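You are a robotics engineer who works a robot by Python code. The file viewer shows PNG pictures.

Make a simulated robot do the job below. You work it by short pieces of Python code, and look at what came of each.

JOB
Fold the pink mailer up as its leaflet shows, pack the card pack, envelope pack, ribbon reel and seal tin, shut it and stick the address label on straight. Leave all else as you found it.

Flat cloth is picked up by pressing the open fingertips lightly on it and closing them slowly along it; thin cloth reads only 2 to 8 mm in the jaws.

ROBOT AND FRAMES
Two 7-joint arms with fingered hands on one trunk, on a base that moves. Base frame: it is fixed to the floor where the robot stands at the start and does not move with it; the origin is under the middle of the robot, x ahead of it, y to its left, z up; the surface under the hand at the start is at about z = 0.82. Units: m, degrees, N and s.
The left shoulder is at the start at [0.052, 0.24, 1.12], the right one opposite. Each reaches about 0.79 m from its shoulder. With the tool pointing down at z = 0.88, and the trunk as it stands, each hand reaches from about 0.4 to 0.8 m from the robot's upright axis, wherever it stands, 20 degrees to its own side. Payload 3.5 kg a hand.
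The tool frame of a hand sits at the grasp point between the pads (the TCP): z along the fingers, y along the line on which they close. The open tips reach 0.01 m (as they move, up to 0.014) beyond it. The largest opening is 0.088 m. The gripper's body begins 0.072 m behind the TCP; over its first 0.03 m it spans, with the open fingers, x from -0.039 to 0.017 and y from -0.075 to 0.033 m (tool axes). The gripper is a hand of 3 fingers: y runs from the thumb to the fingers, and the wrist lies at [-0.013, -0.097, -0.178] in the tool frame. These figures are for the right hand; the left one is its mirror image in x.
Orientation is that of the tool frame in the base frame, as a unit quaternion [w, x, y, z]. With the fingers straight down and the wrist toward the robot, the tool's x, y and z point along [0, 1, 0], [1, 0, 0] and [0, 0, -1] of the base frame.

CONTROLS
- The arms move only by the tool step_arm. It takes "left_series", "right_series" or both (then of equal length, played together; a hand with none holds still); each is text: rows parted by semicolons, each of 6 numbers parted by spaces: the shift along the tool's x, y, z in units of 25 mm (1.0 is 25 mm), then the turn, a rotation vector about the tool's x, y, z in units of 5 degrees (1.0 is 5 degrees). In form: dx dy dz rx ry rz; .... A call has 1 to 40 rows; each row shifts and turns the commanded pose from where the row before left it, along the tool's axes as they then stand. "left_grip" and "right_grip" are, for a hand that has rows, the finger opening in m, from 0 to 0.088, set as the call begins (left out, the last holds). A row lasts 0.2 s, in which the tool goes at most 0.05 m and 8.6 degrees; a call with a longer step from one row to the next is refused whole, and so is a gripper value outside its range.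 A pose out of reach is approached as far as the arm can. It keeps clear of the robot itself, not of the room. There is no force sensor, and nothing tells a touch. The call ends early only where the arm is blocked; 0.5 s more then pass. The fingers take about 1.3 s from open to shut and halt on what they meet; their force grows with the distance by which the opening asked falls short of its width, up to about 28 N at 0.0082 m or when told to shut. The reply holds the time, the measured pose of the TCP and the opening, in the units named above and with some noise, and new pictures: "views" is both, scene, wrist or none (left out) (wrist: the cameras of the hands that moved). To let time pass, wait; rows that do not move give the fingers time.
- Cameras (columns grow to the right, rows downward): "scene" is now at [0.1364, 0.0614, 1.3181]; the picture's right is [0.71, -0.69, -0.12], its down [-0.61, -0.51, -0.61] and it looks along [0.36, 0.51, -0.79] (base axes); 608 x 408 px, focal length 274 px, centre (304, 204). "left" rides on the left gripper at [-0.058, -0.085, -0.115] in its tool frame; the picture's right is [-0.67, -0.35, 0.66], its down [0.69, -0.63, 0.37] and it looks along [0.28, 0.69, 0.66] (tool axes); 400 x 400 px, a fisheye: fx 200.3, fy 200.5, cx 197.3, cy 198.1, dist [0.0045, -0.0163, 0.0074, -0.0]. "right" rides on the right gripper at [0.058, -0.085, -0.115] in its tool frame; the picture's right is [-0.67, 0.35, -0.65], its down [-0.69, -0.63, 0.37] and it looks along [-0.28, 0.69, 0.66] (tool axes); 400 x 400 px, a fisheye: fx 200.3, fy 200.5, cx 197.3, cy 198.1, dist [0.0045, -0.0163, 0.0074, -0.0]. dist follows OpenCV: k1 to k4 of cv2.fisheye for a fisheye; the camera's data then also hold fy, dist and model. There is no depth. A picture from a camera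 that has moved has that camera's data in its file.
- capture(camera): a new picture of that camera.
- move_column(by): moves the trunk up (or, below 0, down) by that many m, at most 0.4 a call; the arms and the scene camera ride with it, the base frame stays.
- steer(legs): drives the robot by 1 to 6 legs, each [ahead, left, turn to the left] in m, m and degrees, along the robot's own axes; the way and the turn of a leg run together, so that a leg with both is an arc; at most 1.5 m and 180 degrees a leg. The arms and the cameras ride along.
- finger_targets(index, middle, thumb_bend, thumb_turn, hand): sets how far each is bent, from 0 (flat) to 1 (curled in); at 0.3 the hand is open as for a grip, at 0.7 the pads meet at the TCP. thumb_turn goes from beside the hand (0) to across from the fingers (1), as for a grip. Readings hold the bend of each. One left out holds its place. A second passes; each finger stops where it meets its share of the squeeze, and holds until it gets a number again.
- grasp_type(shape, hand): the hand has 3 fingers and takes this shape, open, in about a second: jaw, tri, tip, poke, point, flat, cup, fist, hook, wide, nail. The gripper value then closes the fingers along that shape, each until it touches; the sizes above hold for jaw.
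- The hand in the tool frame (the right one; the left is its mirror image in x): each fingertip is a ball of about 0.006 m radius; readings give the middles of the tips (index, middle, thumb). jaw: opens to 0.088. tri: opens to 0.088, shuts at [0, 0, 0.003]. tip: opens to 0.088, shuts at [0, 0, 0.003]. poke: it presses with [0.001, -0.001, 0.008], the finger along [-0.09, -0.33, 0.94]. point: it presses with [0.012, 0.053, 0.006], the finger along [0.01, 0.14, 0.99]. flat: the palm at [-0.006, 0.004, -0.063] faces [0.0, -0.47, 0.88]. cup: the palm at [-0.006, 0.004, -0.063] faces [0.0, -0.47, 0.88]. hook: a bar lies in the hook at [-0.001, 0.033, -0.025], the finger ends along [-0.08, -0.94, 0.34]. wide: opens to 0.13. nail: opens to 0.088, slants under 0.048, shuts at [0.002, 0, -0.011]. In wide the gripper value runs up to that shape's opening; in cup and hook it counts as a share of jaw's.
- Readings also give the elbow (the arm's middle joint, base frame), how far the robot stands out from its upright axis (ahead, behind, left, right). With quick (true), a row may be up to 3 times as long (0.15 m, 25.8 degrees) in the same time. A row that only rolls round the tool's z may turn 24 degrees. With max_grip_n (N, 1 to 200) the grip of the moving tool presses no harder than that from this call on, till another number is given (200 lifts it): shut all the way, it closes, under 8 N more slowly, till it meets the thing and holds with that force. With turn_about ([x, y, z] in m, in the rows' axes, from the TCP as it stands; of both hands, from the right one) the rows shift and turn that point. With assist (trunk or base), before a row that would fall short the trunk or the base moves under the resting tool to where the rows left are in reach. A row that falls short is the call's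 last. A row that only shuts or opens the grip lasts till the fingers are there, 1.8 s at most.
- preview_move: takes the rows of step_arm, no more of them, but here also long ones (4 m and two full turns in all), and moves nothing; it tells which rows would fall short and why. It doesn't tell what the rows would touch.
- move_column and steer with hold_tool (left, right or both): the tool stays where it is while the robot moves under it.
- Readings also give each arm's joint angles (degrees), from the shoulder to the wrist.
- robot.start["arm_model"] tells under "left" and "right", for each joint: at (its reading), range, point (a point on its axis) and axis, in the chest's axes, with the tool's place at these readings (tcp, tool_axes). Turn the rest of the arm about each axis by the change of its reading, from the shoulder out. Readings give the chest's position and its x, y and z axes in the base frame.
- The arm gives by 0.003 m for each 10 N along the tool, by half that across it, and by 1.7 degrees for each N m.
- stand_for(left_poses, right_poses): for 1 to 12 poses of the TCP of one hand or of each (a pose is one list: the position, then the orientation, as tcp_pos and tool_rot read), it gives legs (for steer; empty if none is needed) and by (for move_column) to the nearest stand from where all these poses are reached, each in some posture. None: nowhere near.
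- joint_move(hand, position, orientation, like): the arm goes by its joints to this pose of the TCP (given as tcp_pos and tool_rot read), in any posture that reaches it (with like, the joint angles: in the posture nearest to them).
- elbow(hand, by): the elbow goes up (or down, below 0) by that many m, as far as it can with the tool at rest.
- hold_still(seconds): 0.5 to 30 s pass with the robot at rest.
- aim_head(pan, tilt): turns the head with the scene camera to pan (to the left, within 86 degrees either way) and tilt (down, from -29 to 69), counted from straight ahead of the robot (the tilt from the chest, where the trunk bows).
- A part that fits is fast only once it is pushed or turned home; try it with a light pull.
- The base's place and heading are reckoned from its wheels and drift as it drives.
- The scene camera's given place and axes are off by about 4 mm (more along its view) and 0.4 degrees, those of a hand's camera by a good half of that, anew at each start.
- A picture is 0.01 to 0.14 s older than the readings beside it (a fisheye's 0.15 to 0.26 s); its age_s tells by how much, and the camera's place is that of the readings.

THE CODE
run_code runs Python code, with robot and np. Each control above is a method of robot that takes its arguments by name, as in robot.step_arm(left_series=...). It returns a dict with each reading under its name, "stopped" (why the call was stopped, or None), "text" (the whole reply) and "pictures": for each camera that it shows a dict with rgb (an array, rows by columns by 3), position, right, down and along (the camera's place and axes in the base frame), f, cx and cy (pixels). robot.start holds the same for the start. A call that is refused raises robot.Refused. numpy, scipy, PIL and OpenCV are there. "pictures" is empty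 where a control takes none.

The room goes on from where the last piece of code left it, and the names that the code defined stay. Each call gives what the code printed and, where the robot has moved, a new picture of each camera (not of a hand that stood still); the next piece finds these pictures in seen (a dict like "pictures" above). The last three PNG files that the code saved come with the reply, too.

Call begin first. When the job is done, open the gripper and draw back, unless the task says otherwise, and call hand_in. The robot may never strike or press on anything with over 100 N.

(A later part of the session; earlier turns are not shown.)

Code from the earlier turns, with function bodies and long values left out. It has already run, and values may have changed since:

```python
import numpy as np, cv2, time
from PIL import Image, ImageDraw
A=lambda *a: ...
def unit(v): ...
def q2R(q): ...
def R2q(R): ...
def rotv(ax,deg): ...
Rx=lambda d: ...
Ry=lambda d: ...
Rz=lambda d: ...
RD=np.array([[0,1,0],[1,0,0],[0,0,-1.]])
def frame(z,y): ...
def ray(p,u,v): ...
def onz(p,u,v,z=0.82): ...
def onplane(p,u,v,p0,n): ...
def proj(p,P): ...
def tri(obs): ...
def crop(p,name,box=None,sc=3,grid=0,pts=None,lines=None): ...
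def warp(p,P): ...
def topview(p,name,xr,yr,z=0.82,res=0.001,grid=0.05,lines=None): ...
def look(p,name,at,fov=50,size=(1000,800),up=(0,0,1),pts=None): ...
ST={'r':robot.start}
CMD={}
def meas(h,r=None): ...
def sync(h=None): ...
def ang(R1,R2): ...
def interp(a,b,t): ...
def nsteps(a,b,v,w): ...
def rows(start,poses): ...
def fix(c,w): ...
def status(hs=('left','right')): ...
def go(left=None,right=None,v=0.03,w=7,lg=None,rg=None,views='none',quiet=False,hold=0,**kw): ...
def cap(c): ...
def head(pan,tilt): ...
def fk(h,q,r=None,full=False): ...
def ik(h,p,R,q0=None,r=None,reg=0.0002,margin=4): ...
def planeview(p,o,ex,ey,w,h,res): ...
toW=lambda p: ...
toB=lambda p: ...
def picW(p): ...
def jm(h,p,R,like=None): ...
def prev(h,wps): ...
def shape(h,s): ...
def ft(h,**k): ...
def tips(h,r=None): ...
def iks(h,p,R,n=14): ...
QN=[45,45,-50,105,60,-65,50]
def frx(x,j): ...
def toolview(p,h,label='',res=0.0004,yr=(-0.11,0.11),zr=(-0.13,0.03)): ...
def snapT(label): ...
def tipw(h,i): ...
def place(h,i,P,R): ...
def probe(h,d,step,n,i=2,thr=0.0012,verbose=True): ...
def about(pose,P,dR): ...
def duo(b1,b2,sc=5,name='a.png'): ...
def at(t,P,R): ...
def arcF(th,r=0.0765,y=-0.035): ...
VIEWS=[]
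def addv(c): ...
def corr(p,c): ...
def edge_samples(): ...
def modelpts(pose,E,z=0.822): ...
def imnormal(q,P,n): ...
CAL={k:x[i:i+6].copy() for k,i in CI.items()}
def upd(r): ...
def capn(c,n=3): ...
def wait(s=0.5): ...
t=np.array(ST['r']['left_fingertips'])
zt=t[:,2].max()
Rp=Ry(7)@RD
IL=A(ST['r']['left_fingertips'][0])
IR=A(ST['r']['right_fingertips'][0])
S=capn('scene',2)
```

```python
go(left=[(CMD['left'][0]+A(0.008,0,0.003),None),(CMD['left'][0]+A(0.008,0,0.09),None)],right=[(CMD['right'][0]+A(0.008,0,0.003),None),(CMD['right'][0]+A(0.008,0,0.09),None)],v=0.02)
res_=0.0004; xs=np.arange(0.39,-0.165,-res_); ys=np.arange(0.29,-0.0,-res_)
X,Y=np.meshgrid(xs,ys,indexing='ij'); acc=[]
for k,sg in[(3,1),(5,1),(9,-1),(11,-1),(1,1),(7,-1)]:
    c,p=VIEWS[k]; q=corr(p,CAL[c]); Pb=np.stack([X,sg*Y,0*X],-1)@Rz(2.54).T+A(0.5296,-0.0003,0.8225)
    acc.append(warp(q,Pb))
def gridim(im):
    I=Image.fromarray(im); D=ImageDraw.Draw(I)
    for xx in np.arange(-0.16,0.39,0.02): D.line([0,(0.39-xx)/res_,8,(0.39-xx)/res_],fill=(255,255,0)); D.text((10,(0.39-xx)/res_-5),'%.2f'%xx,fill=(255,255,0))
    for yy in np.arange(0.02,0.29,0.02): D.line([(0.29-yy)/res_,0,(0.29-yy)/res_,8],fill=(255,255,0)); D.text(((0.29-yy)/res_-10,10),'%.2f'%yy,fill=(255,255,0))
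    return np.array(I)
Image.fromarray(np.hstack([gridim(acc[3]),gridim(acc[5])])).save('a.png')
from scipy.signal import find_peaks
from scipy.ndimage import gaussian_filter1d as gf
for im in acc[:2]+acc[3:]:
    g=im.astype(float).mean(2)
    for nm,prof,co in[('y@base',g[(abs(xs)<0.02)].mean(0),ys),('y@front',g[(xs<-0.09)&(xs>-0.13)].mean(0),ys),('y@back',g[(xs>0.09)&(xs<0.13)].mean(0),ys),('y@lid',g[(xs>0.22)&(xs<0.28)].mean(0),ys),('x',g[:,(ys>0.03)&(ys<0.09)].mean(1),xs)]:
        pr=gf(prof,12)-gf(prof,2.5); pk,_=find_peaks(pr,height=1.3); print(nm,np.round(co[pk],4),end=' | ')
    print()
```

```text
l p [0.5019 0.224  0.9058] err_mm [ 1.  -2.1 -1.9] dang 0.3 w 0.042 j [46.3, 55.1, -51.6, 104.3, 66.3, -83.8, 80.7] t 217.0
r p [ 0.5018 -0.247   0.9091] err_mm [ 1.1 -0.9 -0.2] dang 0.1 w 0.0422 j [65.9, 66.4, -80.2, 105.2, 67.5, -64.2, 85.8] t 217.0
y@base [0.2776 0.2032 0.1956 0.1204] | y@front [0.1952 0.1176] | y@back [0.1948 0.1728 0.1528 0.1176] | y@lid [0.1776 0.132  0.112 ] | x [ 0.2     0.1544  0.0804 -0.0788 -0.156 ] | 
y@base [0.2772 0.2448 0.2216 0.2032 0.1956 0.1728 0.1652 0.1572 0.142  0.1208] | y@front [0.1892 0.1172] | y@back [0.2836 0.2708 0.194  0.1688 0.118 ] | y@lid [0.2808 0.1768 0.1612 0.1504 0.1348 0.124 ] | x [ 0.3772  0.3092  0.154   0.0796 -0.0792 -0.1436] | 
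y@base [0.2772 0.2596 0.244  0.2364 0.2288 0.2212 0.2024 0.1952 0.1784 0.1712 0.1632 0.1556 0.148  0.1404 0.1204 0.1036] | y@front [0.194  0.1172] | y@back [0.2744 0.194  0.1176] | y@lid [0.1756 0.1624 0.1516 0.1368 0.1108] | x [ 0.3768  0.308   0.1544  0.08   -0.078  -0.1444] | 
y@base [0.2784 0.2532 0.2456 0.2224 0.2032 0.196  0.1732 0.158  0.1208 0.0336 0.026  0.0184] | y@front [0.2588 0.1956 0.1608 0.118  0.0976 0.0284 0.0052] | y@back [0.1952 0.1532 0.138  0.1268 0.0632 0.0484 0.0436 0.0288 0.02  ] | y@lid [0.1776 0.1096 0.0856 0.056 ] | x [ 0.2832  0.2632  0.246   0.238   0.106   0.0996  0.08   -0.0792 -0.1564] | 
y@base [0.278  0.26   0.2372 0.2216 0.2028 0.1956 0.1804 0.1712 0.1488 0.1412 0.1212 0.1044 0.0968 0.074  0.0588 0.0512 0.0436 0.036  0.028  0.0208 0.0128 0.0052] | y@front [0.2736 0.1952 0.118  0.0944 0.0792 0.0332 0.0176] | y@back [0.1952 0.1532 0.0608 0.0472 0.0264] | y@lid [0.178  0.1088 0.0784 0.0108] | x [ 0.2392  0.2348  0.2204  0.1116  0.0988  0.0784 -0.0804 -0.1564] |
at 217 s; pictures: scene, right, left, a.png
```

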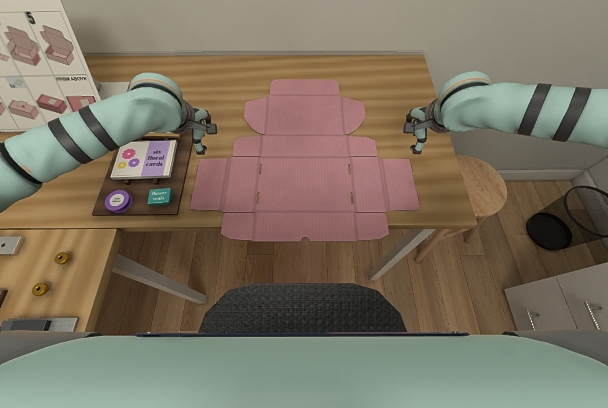

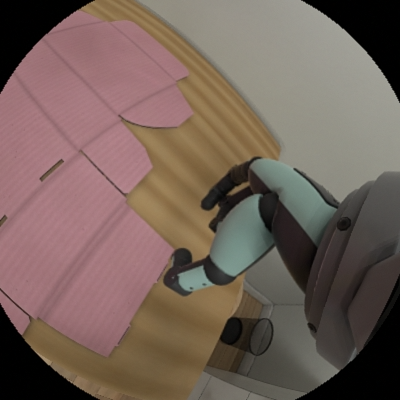

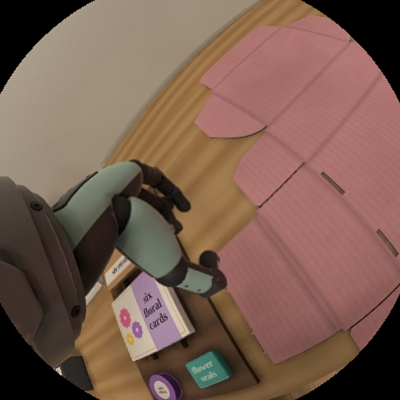

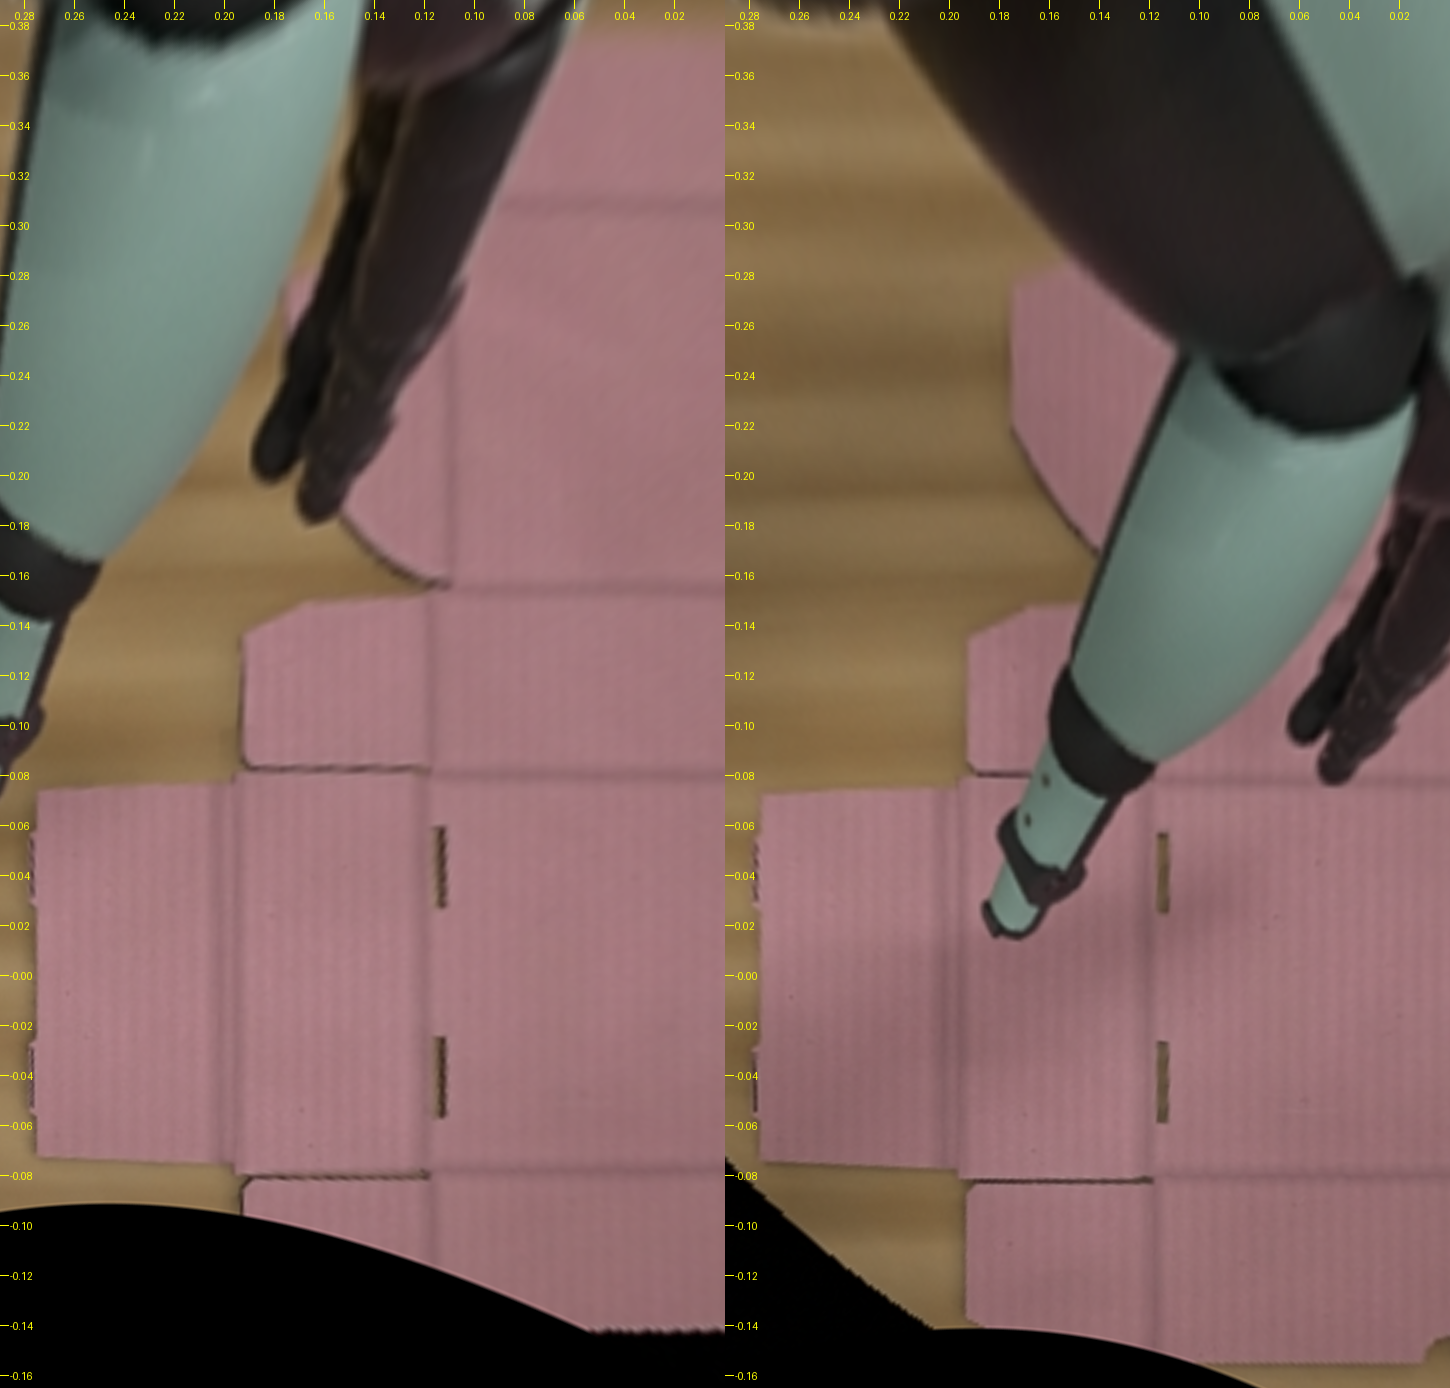

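```python
lib5=r'''
from scipy.ndimage import map_coordinates, gaussian_filter
def _m(P,s): return [(x,s*y) for x,y in P]
PAN={'base':(None,None,None,[(-.0795,-.1207),(.0795,-.1207),(.0795,.1207),(-.0795,.1207)]),
 'F':('base',(-.0795,0),(0,1,0),[(-.0795,-.1176),(-.1546,-.1176),(-.1546,.1176),(-.0795,.1176)]),
 'B':('base',(.0795,0),(0,-1,0),[(.0795,-.1176),(.1542,-.1176),(.1542,.1176),(.0795,.1176)]),
 'lid':('B',(.1542,0),(0,-1,0),[(.1542,-.110),(.3085,-.110),(.3085,.110),(.1542,.110)]),
 'tuck':('lid',(.3085,0),(0,-1,0),[(.3085,-.107),(.358,-.105),(.371,-.099),(.3772,-.085),(.3772,.085),(.371,.099),(.358,.105),(.3085,.107)])}
for k,s in(('L',1),('R',-1)):
    ax=(s,0,0)
    PAN['eF'+k]=('F',(0,s*.1176),ax,_m([(-.0825,.1176),(-.0825,.1933),(-.137,.1933),(-.150,.169),(-.153,.1176)],s))
    PAN['eB'+k]=('B',(0,s*.1176),ax,_m([(.0825,.1176),(.0825,.1933),(.137,.1933),(.150,.169),(.153,.1176)],s))
    PAN['S'+k]=('base',(0,s*.1207),ax,_m([(-.0805,.1207),(-.0805,.1955),(.0805,.1955),(.0805,.1207)],s))
    PAN['T'+k]=('S'+k,(0,s*.1955),ax,_m([(-.077,.1955),(-.077,.203),(.077,.203),(.077,.1955)],s))
    PAN['I'+k]=('T'+k,(0,s*.203),ax,_m([(-.077,.203),(-.0735,.276),(.0735,.276),(.077,.203)],s))
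    PAN['D'+k]=('lid',(0,s*.110),ax,_m([(.157,.110),(.162,.129),(.173,.143),(.190,.157),(.220,.1757),(.281,.1757),(.304,.110)],s))
BOX={'x':0.443,'y':-0.004,'z':0.8215,'yaw':0.,'pitch':0.,'roll':0.}
for k in PAN:
    if k!='base': BOX[k]=0.
def ptf(k,B=None):
    B=B or BOX
    if k=='base': return Rz(B['yaw'])@Ry(B['pitch'])@Rx(B['roll']),A(B['x'],B['y'],B['z'])
    par,p0,ax,_=PAN[k]; R,t=ptf(par,B); Ri=rotv(ax,B[k]); p0=A(p0[0],p0[1],0)
    return R@Ri,t+R@(p0-Ri@p0)
def ppt(k,x,y,z=0,B=None):
    R,t=ptf(k,B); return R@A(x,y,z)+t
def poly(k,B=None):
    R,t=ptf(k,B); P=np.array([(x,y,0) for x,y in PAN[k][3]]); return P@R.T+t
def wire(B=None,ks=None):
    return [list(poly(k,B))+[poly(k,B)[0]] for k in (ks or PAN)]
def ov(p,name=None,box=None,sc=3,ks=None,B=None,grid=0):
    return crop(p,name,box,sc,grid,lines=wire(B,ks))
def gradim(p):
    if 'G' not in p:
        im=np.log(p['rgb'].astype(float)+15); im=np.stack([gaussian_filter(im[...,i],0.7) for i in range(3)],-1)
        p['G']=np.gradient(im,axis=(0,1))
    return p['G']
def escore(ps,ks,B):
    tot=0;n=0
    for k in ks:
        P=poly(k,B)
        for a,b in zip(P,np.roll(P,-1,0)):
            L=np.linalg.norm(b-a); m=max(2,int(L/0.004)); Q=a+(b-a)*((np.arange(m)+.5)/m)[:,None]
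            for p in ps:
                u=proj(p,Q); d=proj(p,Q+(b-a)*1e-3)-u; d/=np.linalg.norm(d,axis=1)[:,None]+1e-12
                gy,gx=gradim(p); s=0
                for c in range(3):
                    s=s+(map_coordinates(gx[...,c],[u[:,1],u[:,0]],order=1)*-d[:,1]+map_coordinates(gy[...,c],[u[:,1],u[:,0]],order=1)*d[:,0])**2
                tot+=np.tanh(np.sqrt(s)/0.12).sum()
            n+=m
    return tot/n/len(ps)
def scan(ps,k,lo,hi,ks=None,step=1.,B=None):
    B=B or BOX; vs=np.arange(lo,hi+step*.01,step); sc=[]
    for v in vs: C=dict(B); C[k]=v; sc.append(escore(ps,ks or [k],C))
    B[k]=float(vs[int(np.argmax(sc))]); return B[k],round(max(sc),3),round(float(np.median(sc)),3)
def fitpose(ps,ks,rng_=0.006,B=None):
    B=B or BOX
    for f in(1,0.5,0.25):
        for k,r in(('x',rng_),('y',rng_),('yaw',rng_*400)): o=scan(ps,k,B[k]-r*f,B[k]+r*f,ks,r*f/6,B)
    return round(B['x'],4),round(B['y'],4),round(B['yaw'],2),o[1]
def show(B=None): print({k:round(v,4 if k in 'xyz' else 1) for k,v in (B or BOX).items() if v!=0})
def side(ims,name='a.png'):
    ims=[np.array(i) for i in ims]; H=max(i.shape[0] for i in ims)
    Image.fromarray(np.hstack([np.pad(i,((0,H-i.shape[0]),(0,0),(0,0))) for i in ims])).save(name)
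'''
open('lib5.py','w').write(lib5); exec(lib5)
S=capn('scene',2); print(fitpose([S],list(PAN)))
shape('left','jaw'); wait(0.7)
RL=Rz(-75)@RD
go(left=[(A(0.48,0.10,0.91),Rz(-50)@RD),(A(0.47,0.045,0.88),RL),(A(0.47,0.045,0.836),RL)],lg=0.088)
go(left=(A(0.47,0.045,0.8265),RL),v=0.003); print(tips('left'))
go(right=(None,None),rg=0.048); wait(0.5); TH=A(ST['r']['right_fingertips'][2]); print(TH)
RH=Rz(15)@Ry(-30)@RD
pth=[at(TH,A(0.33,-0.12,0.90),Ry(-10)@RD),at(TH,A(0.265,-0.06,0.86),RH),at(TH,A(0.265,-0.06,0.808),RH),at(TH,A(0.297,-0.05,0.808),RH)]
prev('right',pth)
```

```text
(0.4462, -0.0063, -0.2, np.float64(0.54))
l p [0.4708 0.043  0.8337] err_mm [ 0.8 -2.  -2.3] dang 0.4 w 0.086 j [50.5, 34.3, -60.4, 83.4, 90.2, -56.7, -13.8] t 222.2
l p [0.4709 0.0416 0.8296] err_mm [ 0.9 -3.4  3.1] dang 1.3 w 0.0861 j [49.7, 33.9, -59.9, 82.6, 90.0, -55.3, -15.6] t 223.4
[[ 0.4783 -0.0045  0.828 ]
 [ 0.492  -0.0037  0.8277]
 [ 0.4578  0.0905  0.8274]]
r p [ 0.4994 -0.2473  0.9097] err_mm [-1.3 -1.2  0.4] dang 0.1 w 0.0478 j [66.0, 66.2, -80.2, 104.7, 67.7, -64.0, 85.4] t 225.0
[ 0.0008 -0.0299 -0.0103]
every row is in reach
at 226 s; pictures: scene, right, left
```

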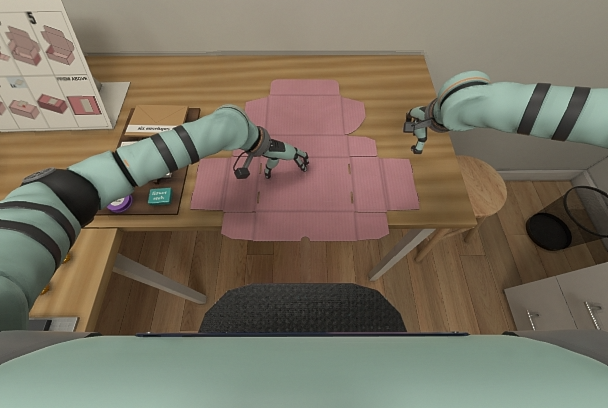

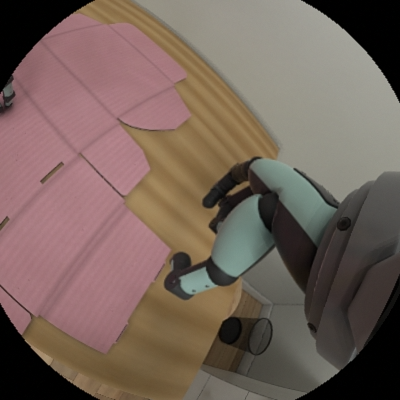

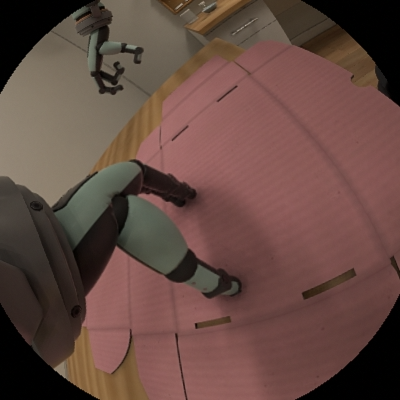

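```python
hx=BOX['x']-0.0795
def fw(th,r,y=-0.065,off=0.0075):
    t=np.radians(th); return A(hx-r*np.cos(t)-off*np.sin(t),y,0.8215+r*np.sin(t)-off*np.cos(t))
pth=[at(TH,A(0.33,-0.12,0.90),Ry(-10)@RD),at(TH,A(0.268,-0.07,0.86),RH),at(TH,A(0.268,-0.07,0.809),RH),at(TH,A(0.299,-0.065,0.809),RH)]
go(right=pth,v=0.02); print(tips('right'))
def Rfw(th): 
    f=min(1,th/90); return Rz(15)@Ry(-30*(1-f))@RD
go(right=[at(TH,fw(t,0.067-0.008*min(1,t/70)),Rfw(t)) for t in np.arange(0,46,5)],v=0.008); print(tips('right')[2])
```

```text
r p [ 0.3296 -0.058   0.8136] err_mm [ 0.4 -0.3 -1.4] dang 0.3 w 0.0478 j [47.3, 35.9, -107.3, 117.6, -2.7, -105.5, 143.5] t 232.9
[[ 0.35   -0.053   0.8368]
 [ 0.3103 -0.0705  0.846 ]
 [ 0.2993 -0.0651  0.8076]]
r p [ 0.347  -0.0588  0.8553] err_mm [-1.4 -1.2 -2.4] dang 0.3 w 0.0482 j [56.6, 41.1, -98.4, 127.3, 22.2, -99.2, 132.2] t 235.6
[ 0.3152 -0.0673  0.8584]
at 236 s; pictures: scene, right
```

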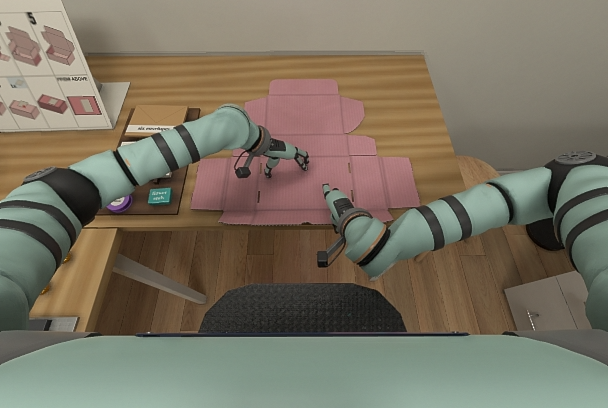

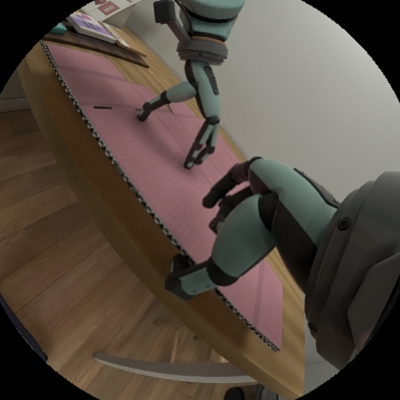

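```python
go(right=[at(TH,fw(t,0.067-0.008*min(1,t/70)),Rfw(t)) for t in np.arange(50,91,5)],v=0.008); print(tips('right')[2])
S=capn('scene',2); PL=capn('left',2)
print(fitpose([S,PL],['base','B','lid','SL','SR','IL','IR','tuck','eBR'])); print(scan([S,PL],'F',40,120,['F','eFL','eFR']))
I1=ov(PL,sc=2.5)
go(right=[at(TH,fw(t,0.059),Rfw(90)) for t in np.arange(85,29,-5)],v=0.008)
S=capn('scene',2); PL=capn('left',2); print(scan([S,PL],'F',20,120,['F','eFL','eFR']))
side([I1,ov(PL,sc=2.5)])
```

```text
r p [ 0.3872 -0.0599  0.8707] err_mm [-1.2 -1.9  0.5] dang 0.4 w 0.0477 j [68.2, 43.1, -93.3, 120.8, 46.3, -84.7, 119.4] t 239.9
[ 0.3585 -0.0678  0.8818]
(0.4485, -0.0022, 0.5, np.float64(0.487))
(85.0, np.float64(0.511), 0.392)
r p [ 0.3407 -0.0595  0.8344] err_mm [-0.3 -1.4  0.2] dang 0.2 w 0.0486 j [61.6, 40.2, -96.8, 123.2, 39.5, -90.9, 125.8] t 247.0
(50.0, np.float64(0.454), 0.371)
at 249 s; pictures: scene, right, a.png
```

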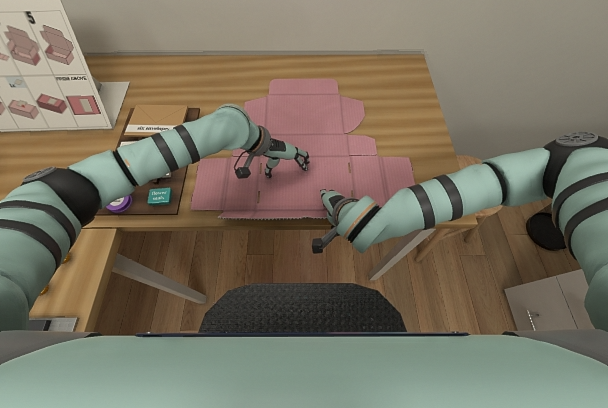

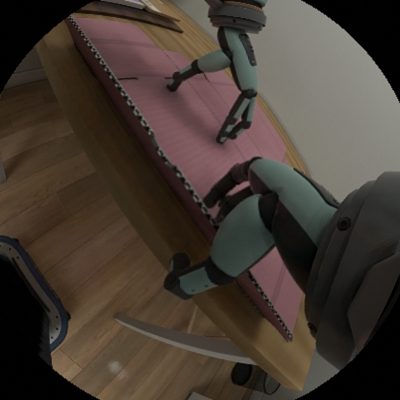

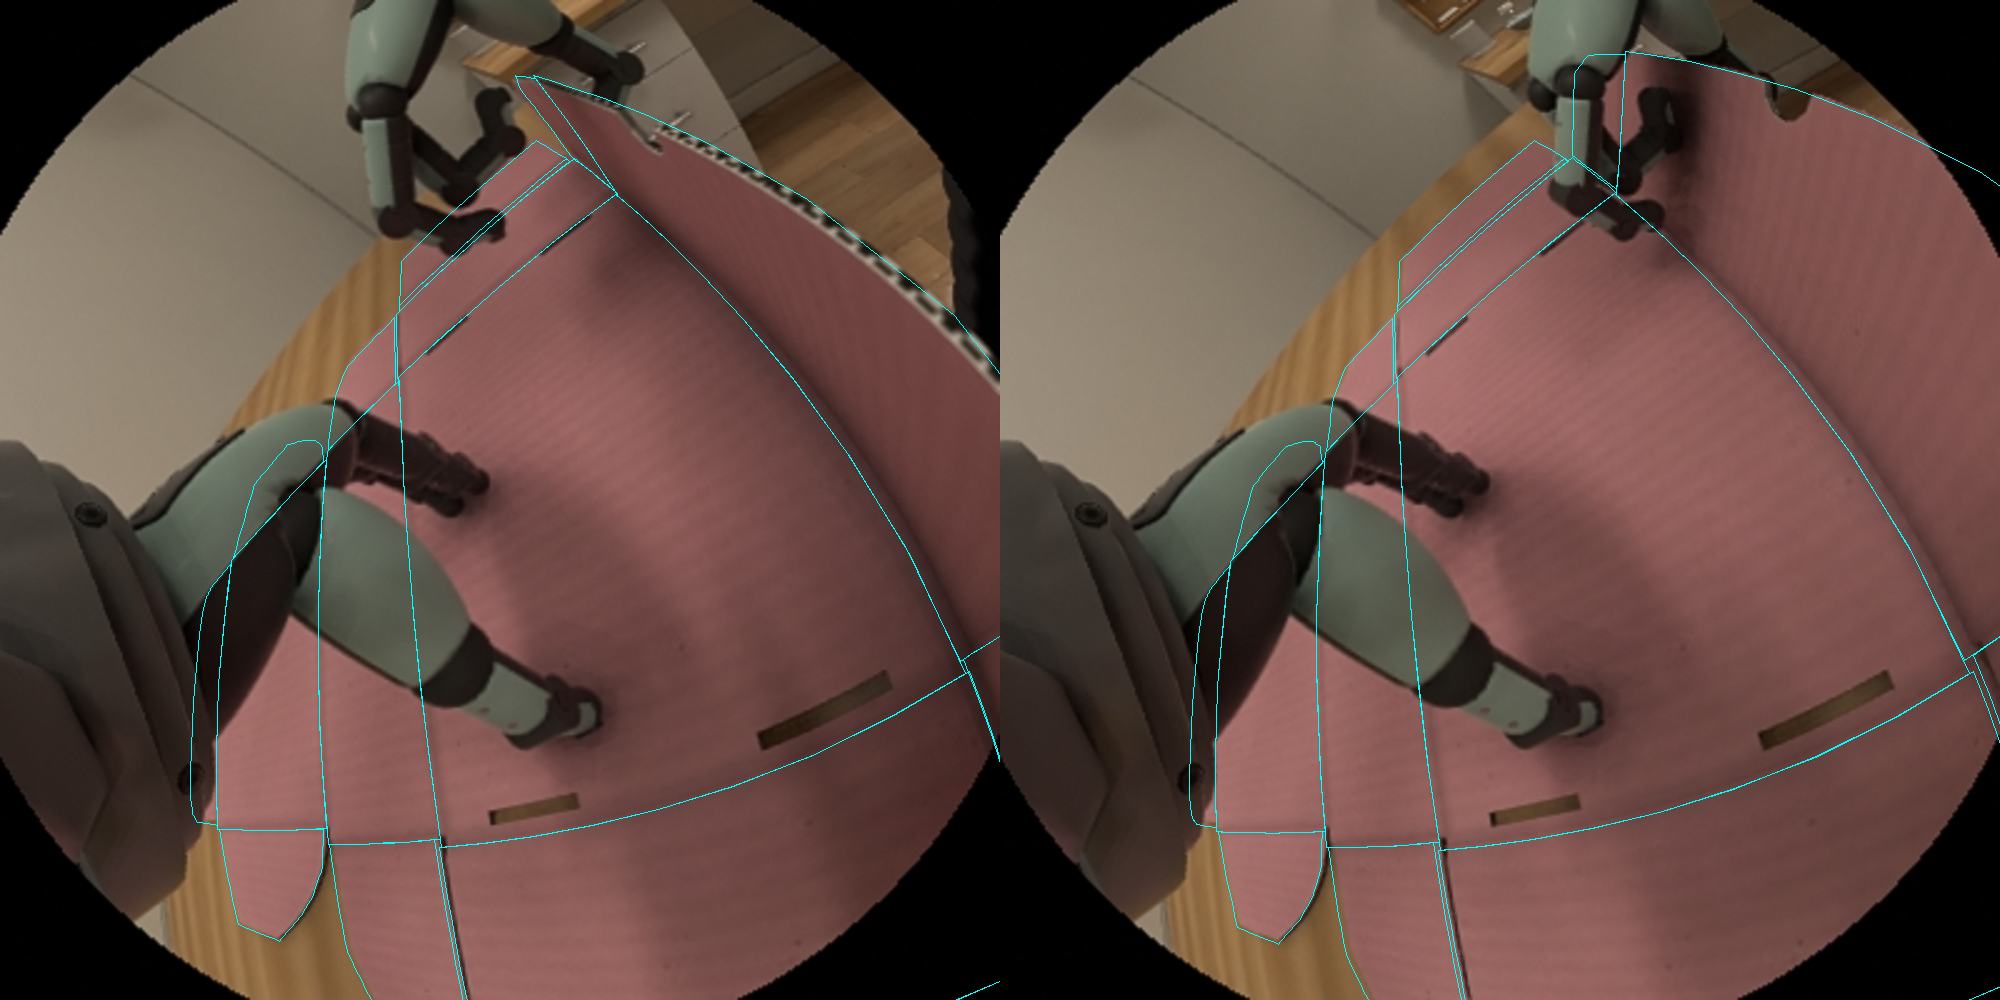

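```python
go(right=(CMD['right'][0]+A(0,0,0.06),None),v=0.006)
S=capn('scene',2); PL=capn('left',2); print(scan([S,PL],'F',20,120,['F','eFL','eFR']))
wait(5)
S=capn('scene',2); PL=capn('left',2); print(scan([S,PL],'F',20,120,['F','eFL','eFR']))
side([ov(PL,sc=2)])
```

```text
r p [ 0.3403 -0.0582  0.8942] err_mm [-0.7 -0.2 -0. ] dang 0.3 w 0.0486 j [67.5, 43.4, -92.8, 131.5, 50.4, -97.6, 128.0] t 253.6
(53.0, np.float64(0.439), 0.298)
(53.0, np.float64(0.432), 0.298)
at 264 s; pictures: scene, right, a.png
```

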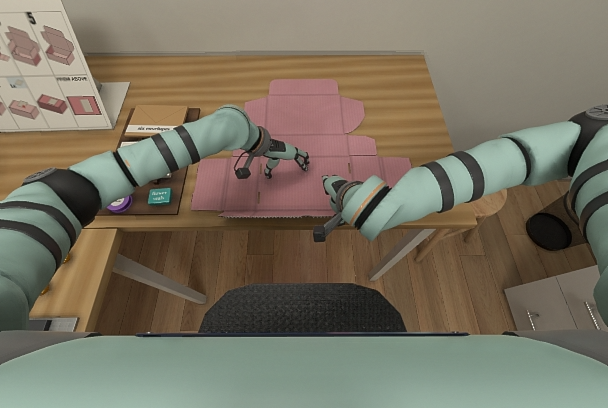

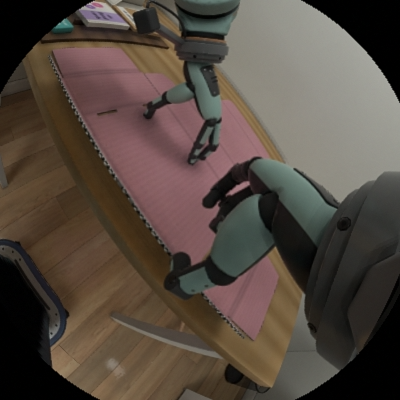

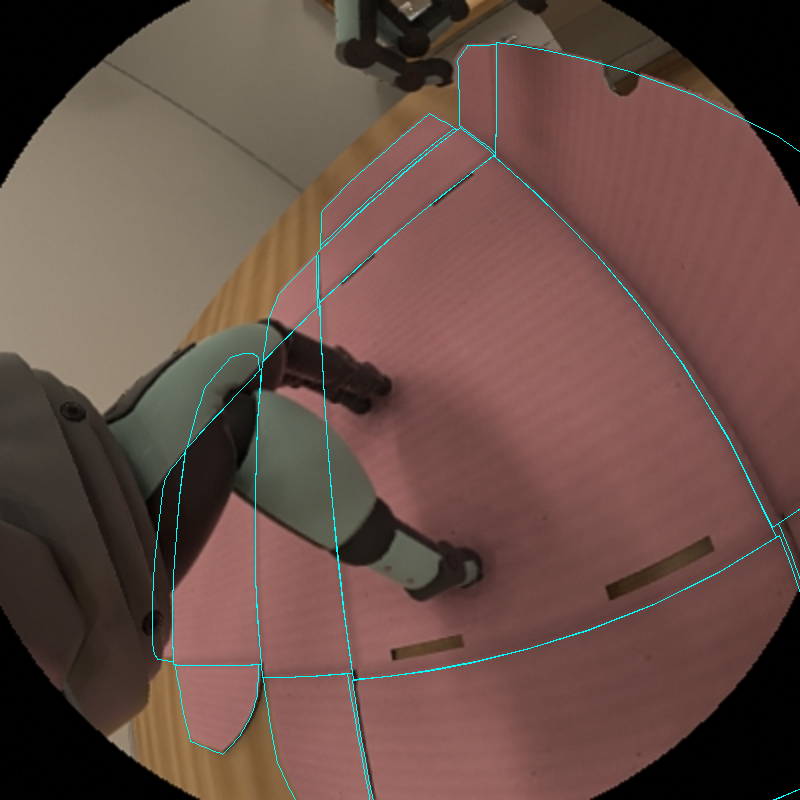

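```python
hx=BOX['x']-0.0795
Rq=Rz(10)@RD
go(right=[at(TH,A(0.308,-0.065,0.895),Rq),at(TH,A(0.308,-0.065,0.866),Rq),at(TH,fw(48,0.062),Rq)],v=0.008)
go(right=[at(TH,fw(t,0.060),Rq) for t in np.arange(55,126,5)],v=0.008); print(tips('right')[2])
S=capn('scene',2); PL=capn('left',2)
print(fitpose([S,PL],['base','B','lid','SL','SR','IL','IR','tuck','eBR'])); print(scan([S,PL],'F',90,140,['F','eFL','eFR']))
I1=ov(PL,sc=2)
go(right=[at(TH,fw(t,0.060),Rq) for t in np.arange(120,74,-5)],v=0.008)
S=capn('scene',2); PL=capn('left',2); print(scan([S,PL],'F',60,120,['F','eFL','eFR']))
side([I1,ov(PL,sc=2)])
```

```text
r p [ 0.3523 -0.0606  0.8515] err_mm [ 0.7 -0.  -0.8] dang 0.2 w 0.0486 j [63.7, 40.3, -94.9, 124.2, 45.5, -95.9, 130.6] t 267.5
r p [ 0.4259 -0.0605  0.8642] err_mm [-0.9  0.1 -0.5] dang 0.4 w 0.0481 j [69.1, 41.4, -91.5, 113.1, 48.9, -82.1, 118.2] t 271.2
[ 0.396  -0.0676  0.8758]
(0.4482, -0.0027, 0.6, np.float64(0.452))
(124.0, np.float64(0.391), 0.321)
r p [ 0.3778 -0.0608  0.866 ] err_mm [ 1.9 -0.2 -1.2] dang 0.2 w 0.0481 j [66.6, 41.7, -92.9, 122.5, 48.3, -92.4, 126.9] t 277.2
(92.0, np.float64(0.465), 0.384)
at 279 s; pictures: scene, right, a.png
```

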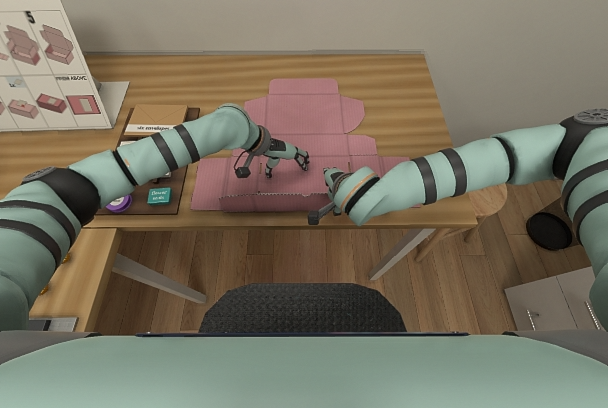

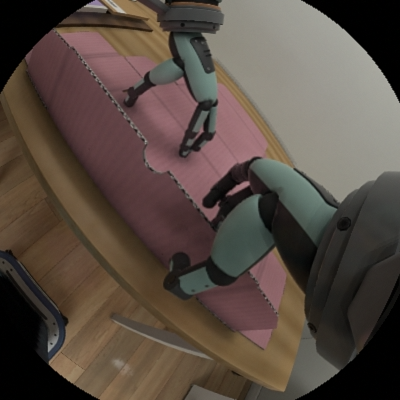

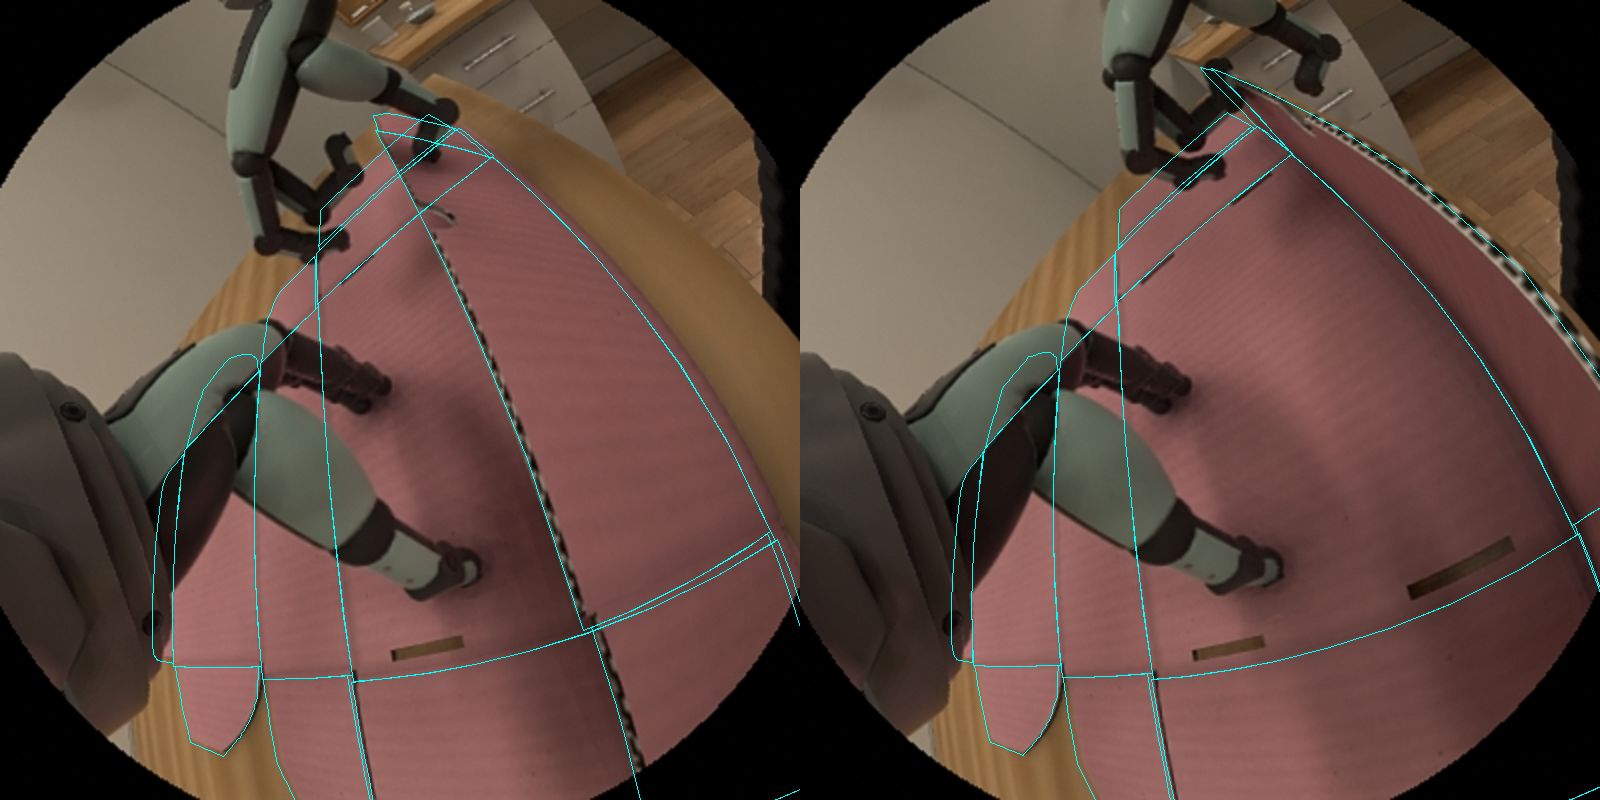

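```python
go(right=[(CMD['right'][0]+A(0.004,0,0.06),None),(A(0.42,-0.25,0.98),Rz(50)@RD),(A(0.42,-0.30,0.98),Rz(95)@RD)],v=0.02)
go(left=[(CMD['left'][0]+A(0,0,0.02),None),(A(0.47,0.08,0.95),None)],v=0.02)
PR=capn('right',1); crop(PR,'a.png',sc=2,pts=[A(0.174,-0.07,0.82),A(0.1,0,0.82),A(0,0,0.82)])
# reach tests
for nm,h,P,R in[('pinch0','left',A(0.369,0.02,0.865),RD),('pinch90','left',A(0.47,0.01,0.865),Rz(-90)@RD),
   ('hook','right',A(0.41,-0.42,0.815),Rz(75)@Ry(-30)@RD),('hook2','right',A(0.42,-0.30,1.07),Rz(75)@RD),('hook3','right',A(0.42,-0.1,1.13),Rz(75)@RD),('hook4','right',A(0.42,0.12,0.98),Rz(75)@RD)]:
    print(nm,ik(h,P,R,QN))
```

```text
r p [ 0.4196 -0.3002  0.9786] err_mm [-0.4 -0.2 -1.4] dang 0.4 w 0.0479 j [72.9, 82.6, -86.7, 96.8, 154.5, -67.5, -67.5] t 286.8
l p [0.4696 0.0784 0.9491] err_mm [-0.4 -1.6 -0.9] dang 0.3 w 0.0818 j [57.4, 47.1, -56.7, 97.8, 100.9, -65.7, -4.1] t 288.8
pinch0 (array([  26.006 ,   15.7121,  -54.0636,  114.7629,   34.3243, -118.1997,  101.8474]), 1.0897963047198686e-06)
pinch90 (array([ 54.3851,  27.7958, -56.7469,  76.5629, 101.9019, -68.882 , -27.2332]), 9.201705414399217e-06)
hook (array([  25.038 ,   43.6202,    1.5083,   34.3325,  146.5269, -118.5569,  -74.9532]), 1.934578502189204e-06)
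hook2 (array([ 32.7427,  70.5902, -12.5732, 105.6599, 134.4481, -98.5121, -12.0723]), 1.2242983725118375e-06)
hook3 (array([ 65.7396,  56.1149, -38.3001, 113.6741, 120.9586, -90.5098,  19.2522]), 4.212236797469983e-07)
hook4 (array([ 68.605 ,  18.9357, -61.1925,  91.2267,  84.2877, -73.2638,  24.7533]), 3.61755414892394e-06)
at 289 s; pictures: scene, right, left, a.png
```

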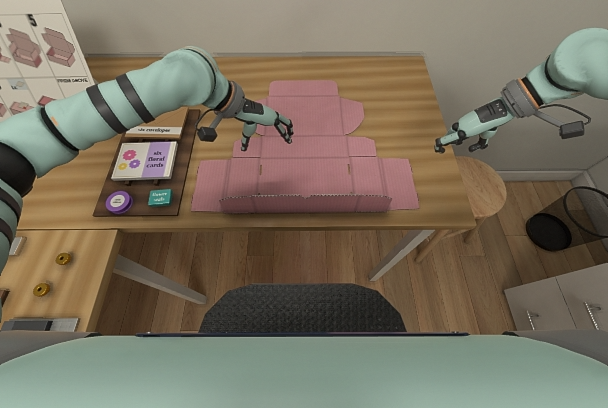

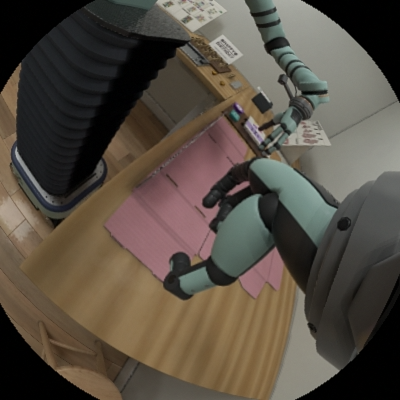

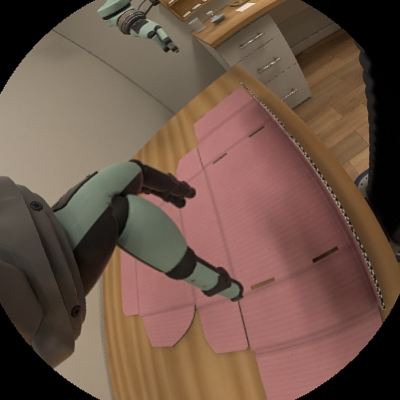

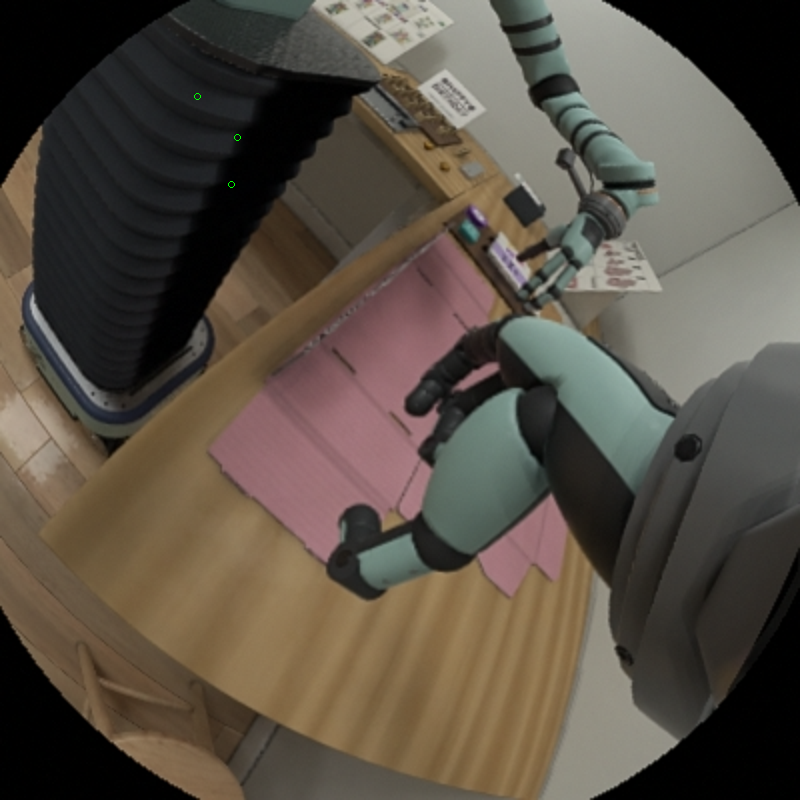

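```python
S=capn('scene',2); PL=capn('left',2)
print(tri([(S,283,284),(PR,189,40)]), [onz(S,305,283,z) for z in(0.85,0.9,0.95)])
print(fitpose([S,PL],['base','B','lid','SL','SR','IL','IR','tuck','eBR'])); print(scan([S,PL],'F',80,100,['F','eFL','eFR']))
Pg=ppt('F',-0.0795-0.047,0.035); Rg=Rz(BOX['yaw'])@RD; print(Pg)
go(left=[(Pg+A(0.02,0,0.09),Rz(-20)@RD),(Pg+A(0,0,0.05),Rg)],lg=0.05)
go(left=(Pg,Rg),v=0.012)
r=go(left=(None,None),lg=0.0); wait(0.5); print(ST['r']['left_fingertips'],ST['r']['left_width'])
```

```text
(array([0.177 , 0.0365, 0.98  ]), [0.012007060064984525, 0.012007060064984499]) [array([ 0.1916, -0.0041,  0.85  ]), array([ 0.1823, -0.0038,  0.9   ]), array([ 0.1729, -0.0034,  0.95  ])]
(0.4432, -0.007, 0.4, np.float64(0.47))
(95.0, np.float64(0.722), 0.543)
[0.3676 0.0275 0.8683]
l p [0.3689 0.0268 0.9156] err_mm [ 1.3 -0.7 -2.7] dang 0.3 w 0.05 j [51.5, 28.5, -68.8, 123.2, 64.0, -128.9, 134.0] t 297.5
l p [0.3677 0.0275 0.8656] err_mm [ 0.1  0.1 -2.7] dang 0.3 w 0.05 j [48.5, 28.4, -74.1, 117.6, 52.1, -117.6, 129.1] t 299.0
l p [0.3677 0.0275 0.8656] err_mm [ 0.1  0.1 -2.7] dang 0.3 w 0.0001 j [48.5, 28.5, -74.1, 117.7, 52.1, -117.6, 129.1] t 301.3
[[-0.005, 0.0022, 0.0032], [0.0083, 0.0018, 0.0021], [-0.0008, -0.0073, 0.003]] 0.0001
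at 302 s; pictures: scene, left
```

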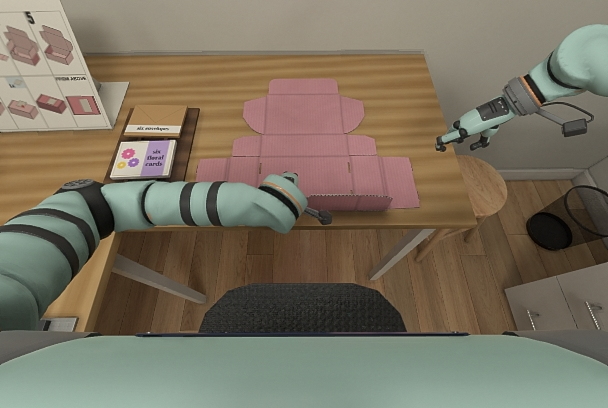

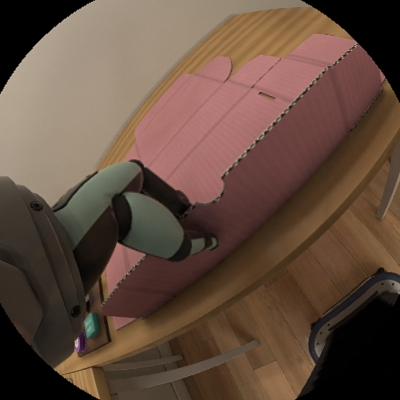

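```python
def carry(h,x,y,yaw,dz=0,n=8,**kw):
    c=CMD[h]; P0=A(BOX['x'],BOX['y'],0.82); d=A(x,y,0.82+dz)-P0; dy=yaw-BOX['yaw']; w=[]
    for t in np.arange(1,n+1)/n:
        q=about(c,P0,Rz(dy*t)); w.append((q[0]+d*t,q[1]))
    r=go(**{h:w},**{'v':0.008,'w':3,**kw}); BOX.update(x=x,y=y,yaw=yaw); return r
go(right=(A(0.42,-0.33,1.05),Rz(75)@RD),quiet=True)
carry('left',0.49,-0.045,-45)
S=capn('scene',2); print(fitpose([S],['base','B','lid','SR','IL','IR','tuck','eBR','DR','DL'],0.012)); ov(S,'a.png',(130,30,530,290),sc=3)
```

```text
l p [0.4638 0.0313 0.8666] err_mm [ 2.3 -1.7 -1.7] dang 0.1 w 0.0001 j [65.9, 41.0, -83.3, 99.6, 55.6, -49.5, 57.6] t 306.6
(0.5095, -0.0575, -44.6, np.float64(0.234))
at 307 s; pictures: scene, right, left, a.png
```

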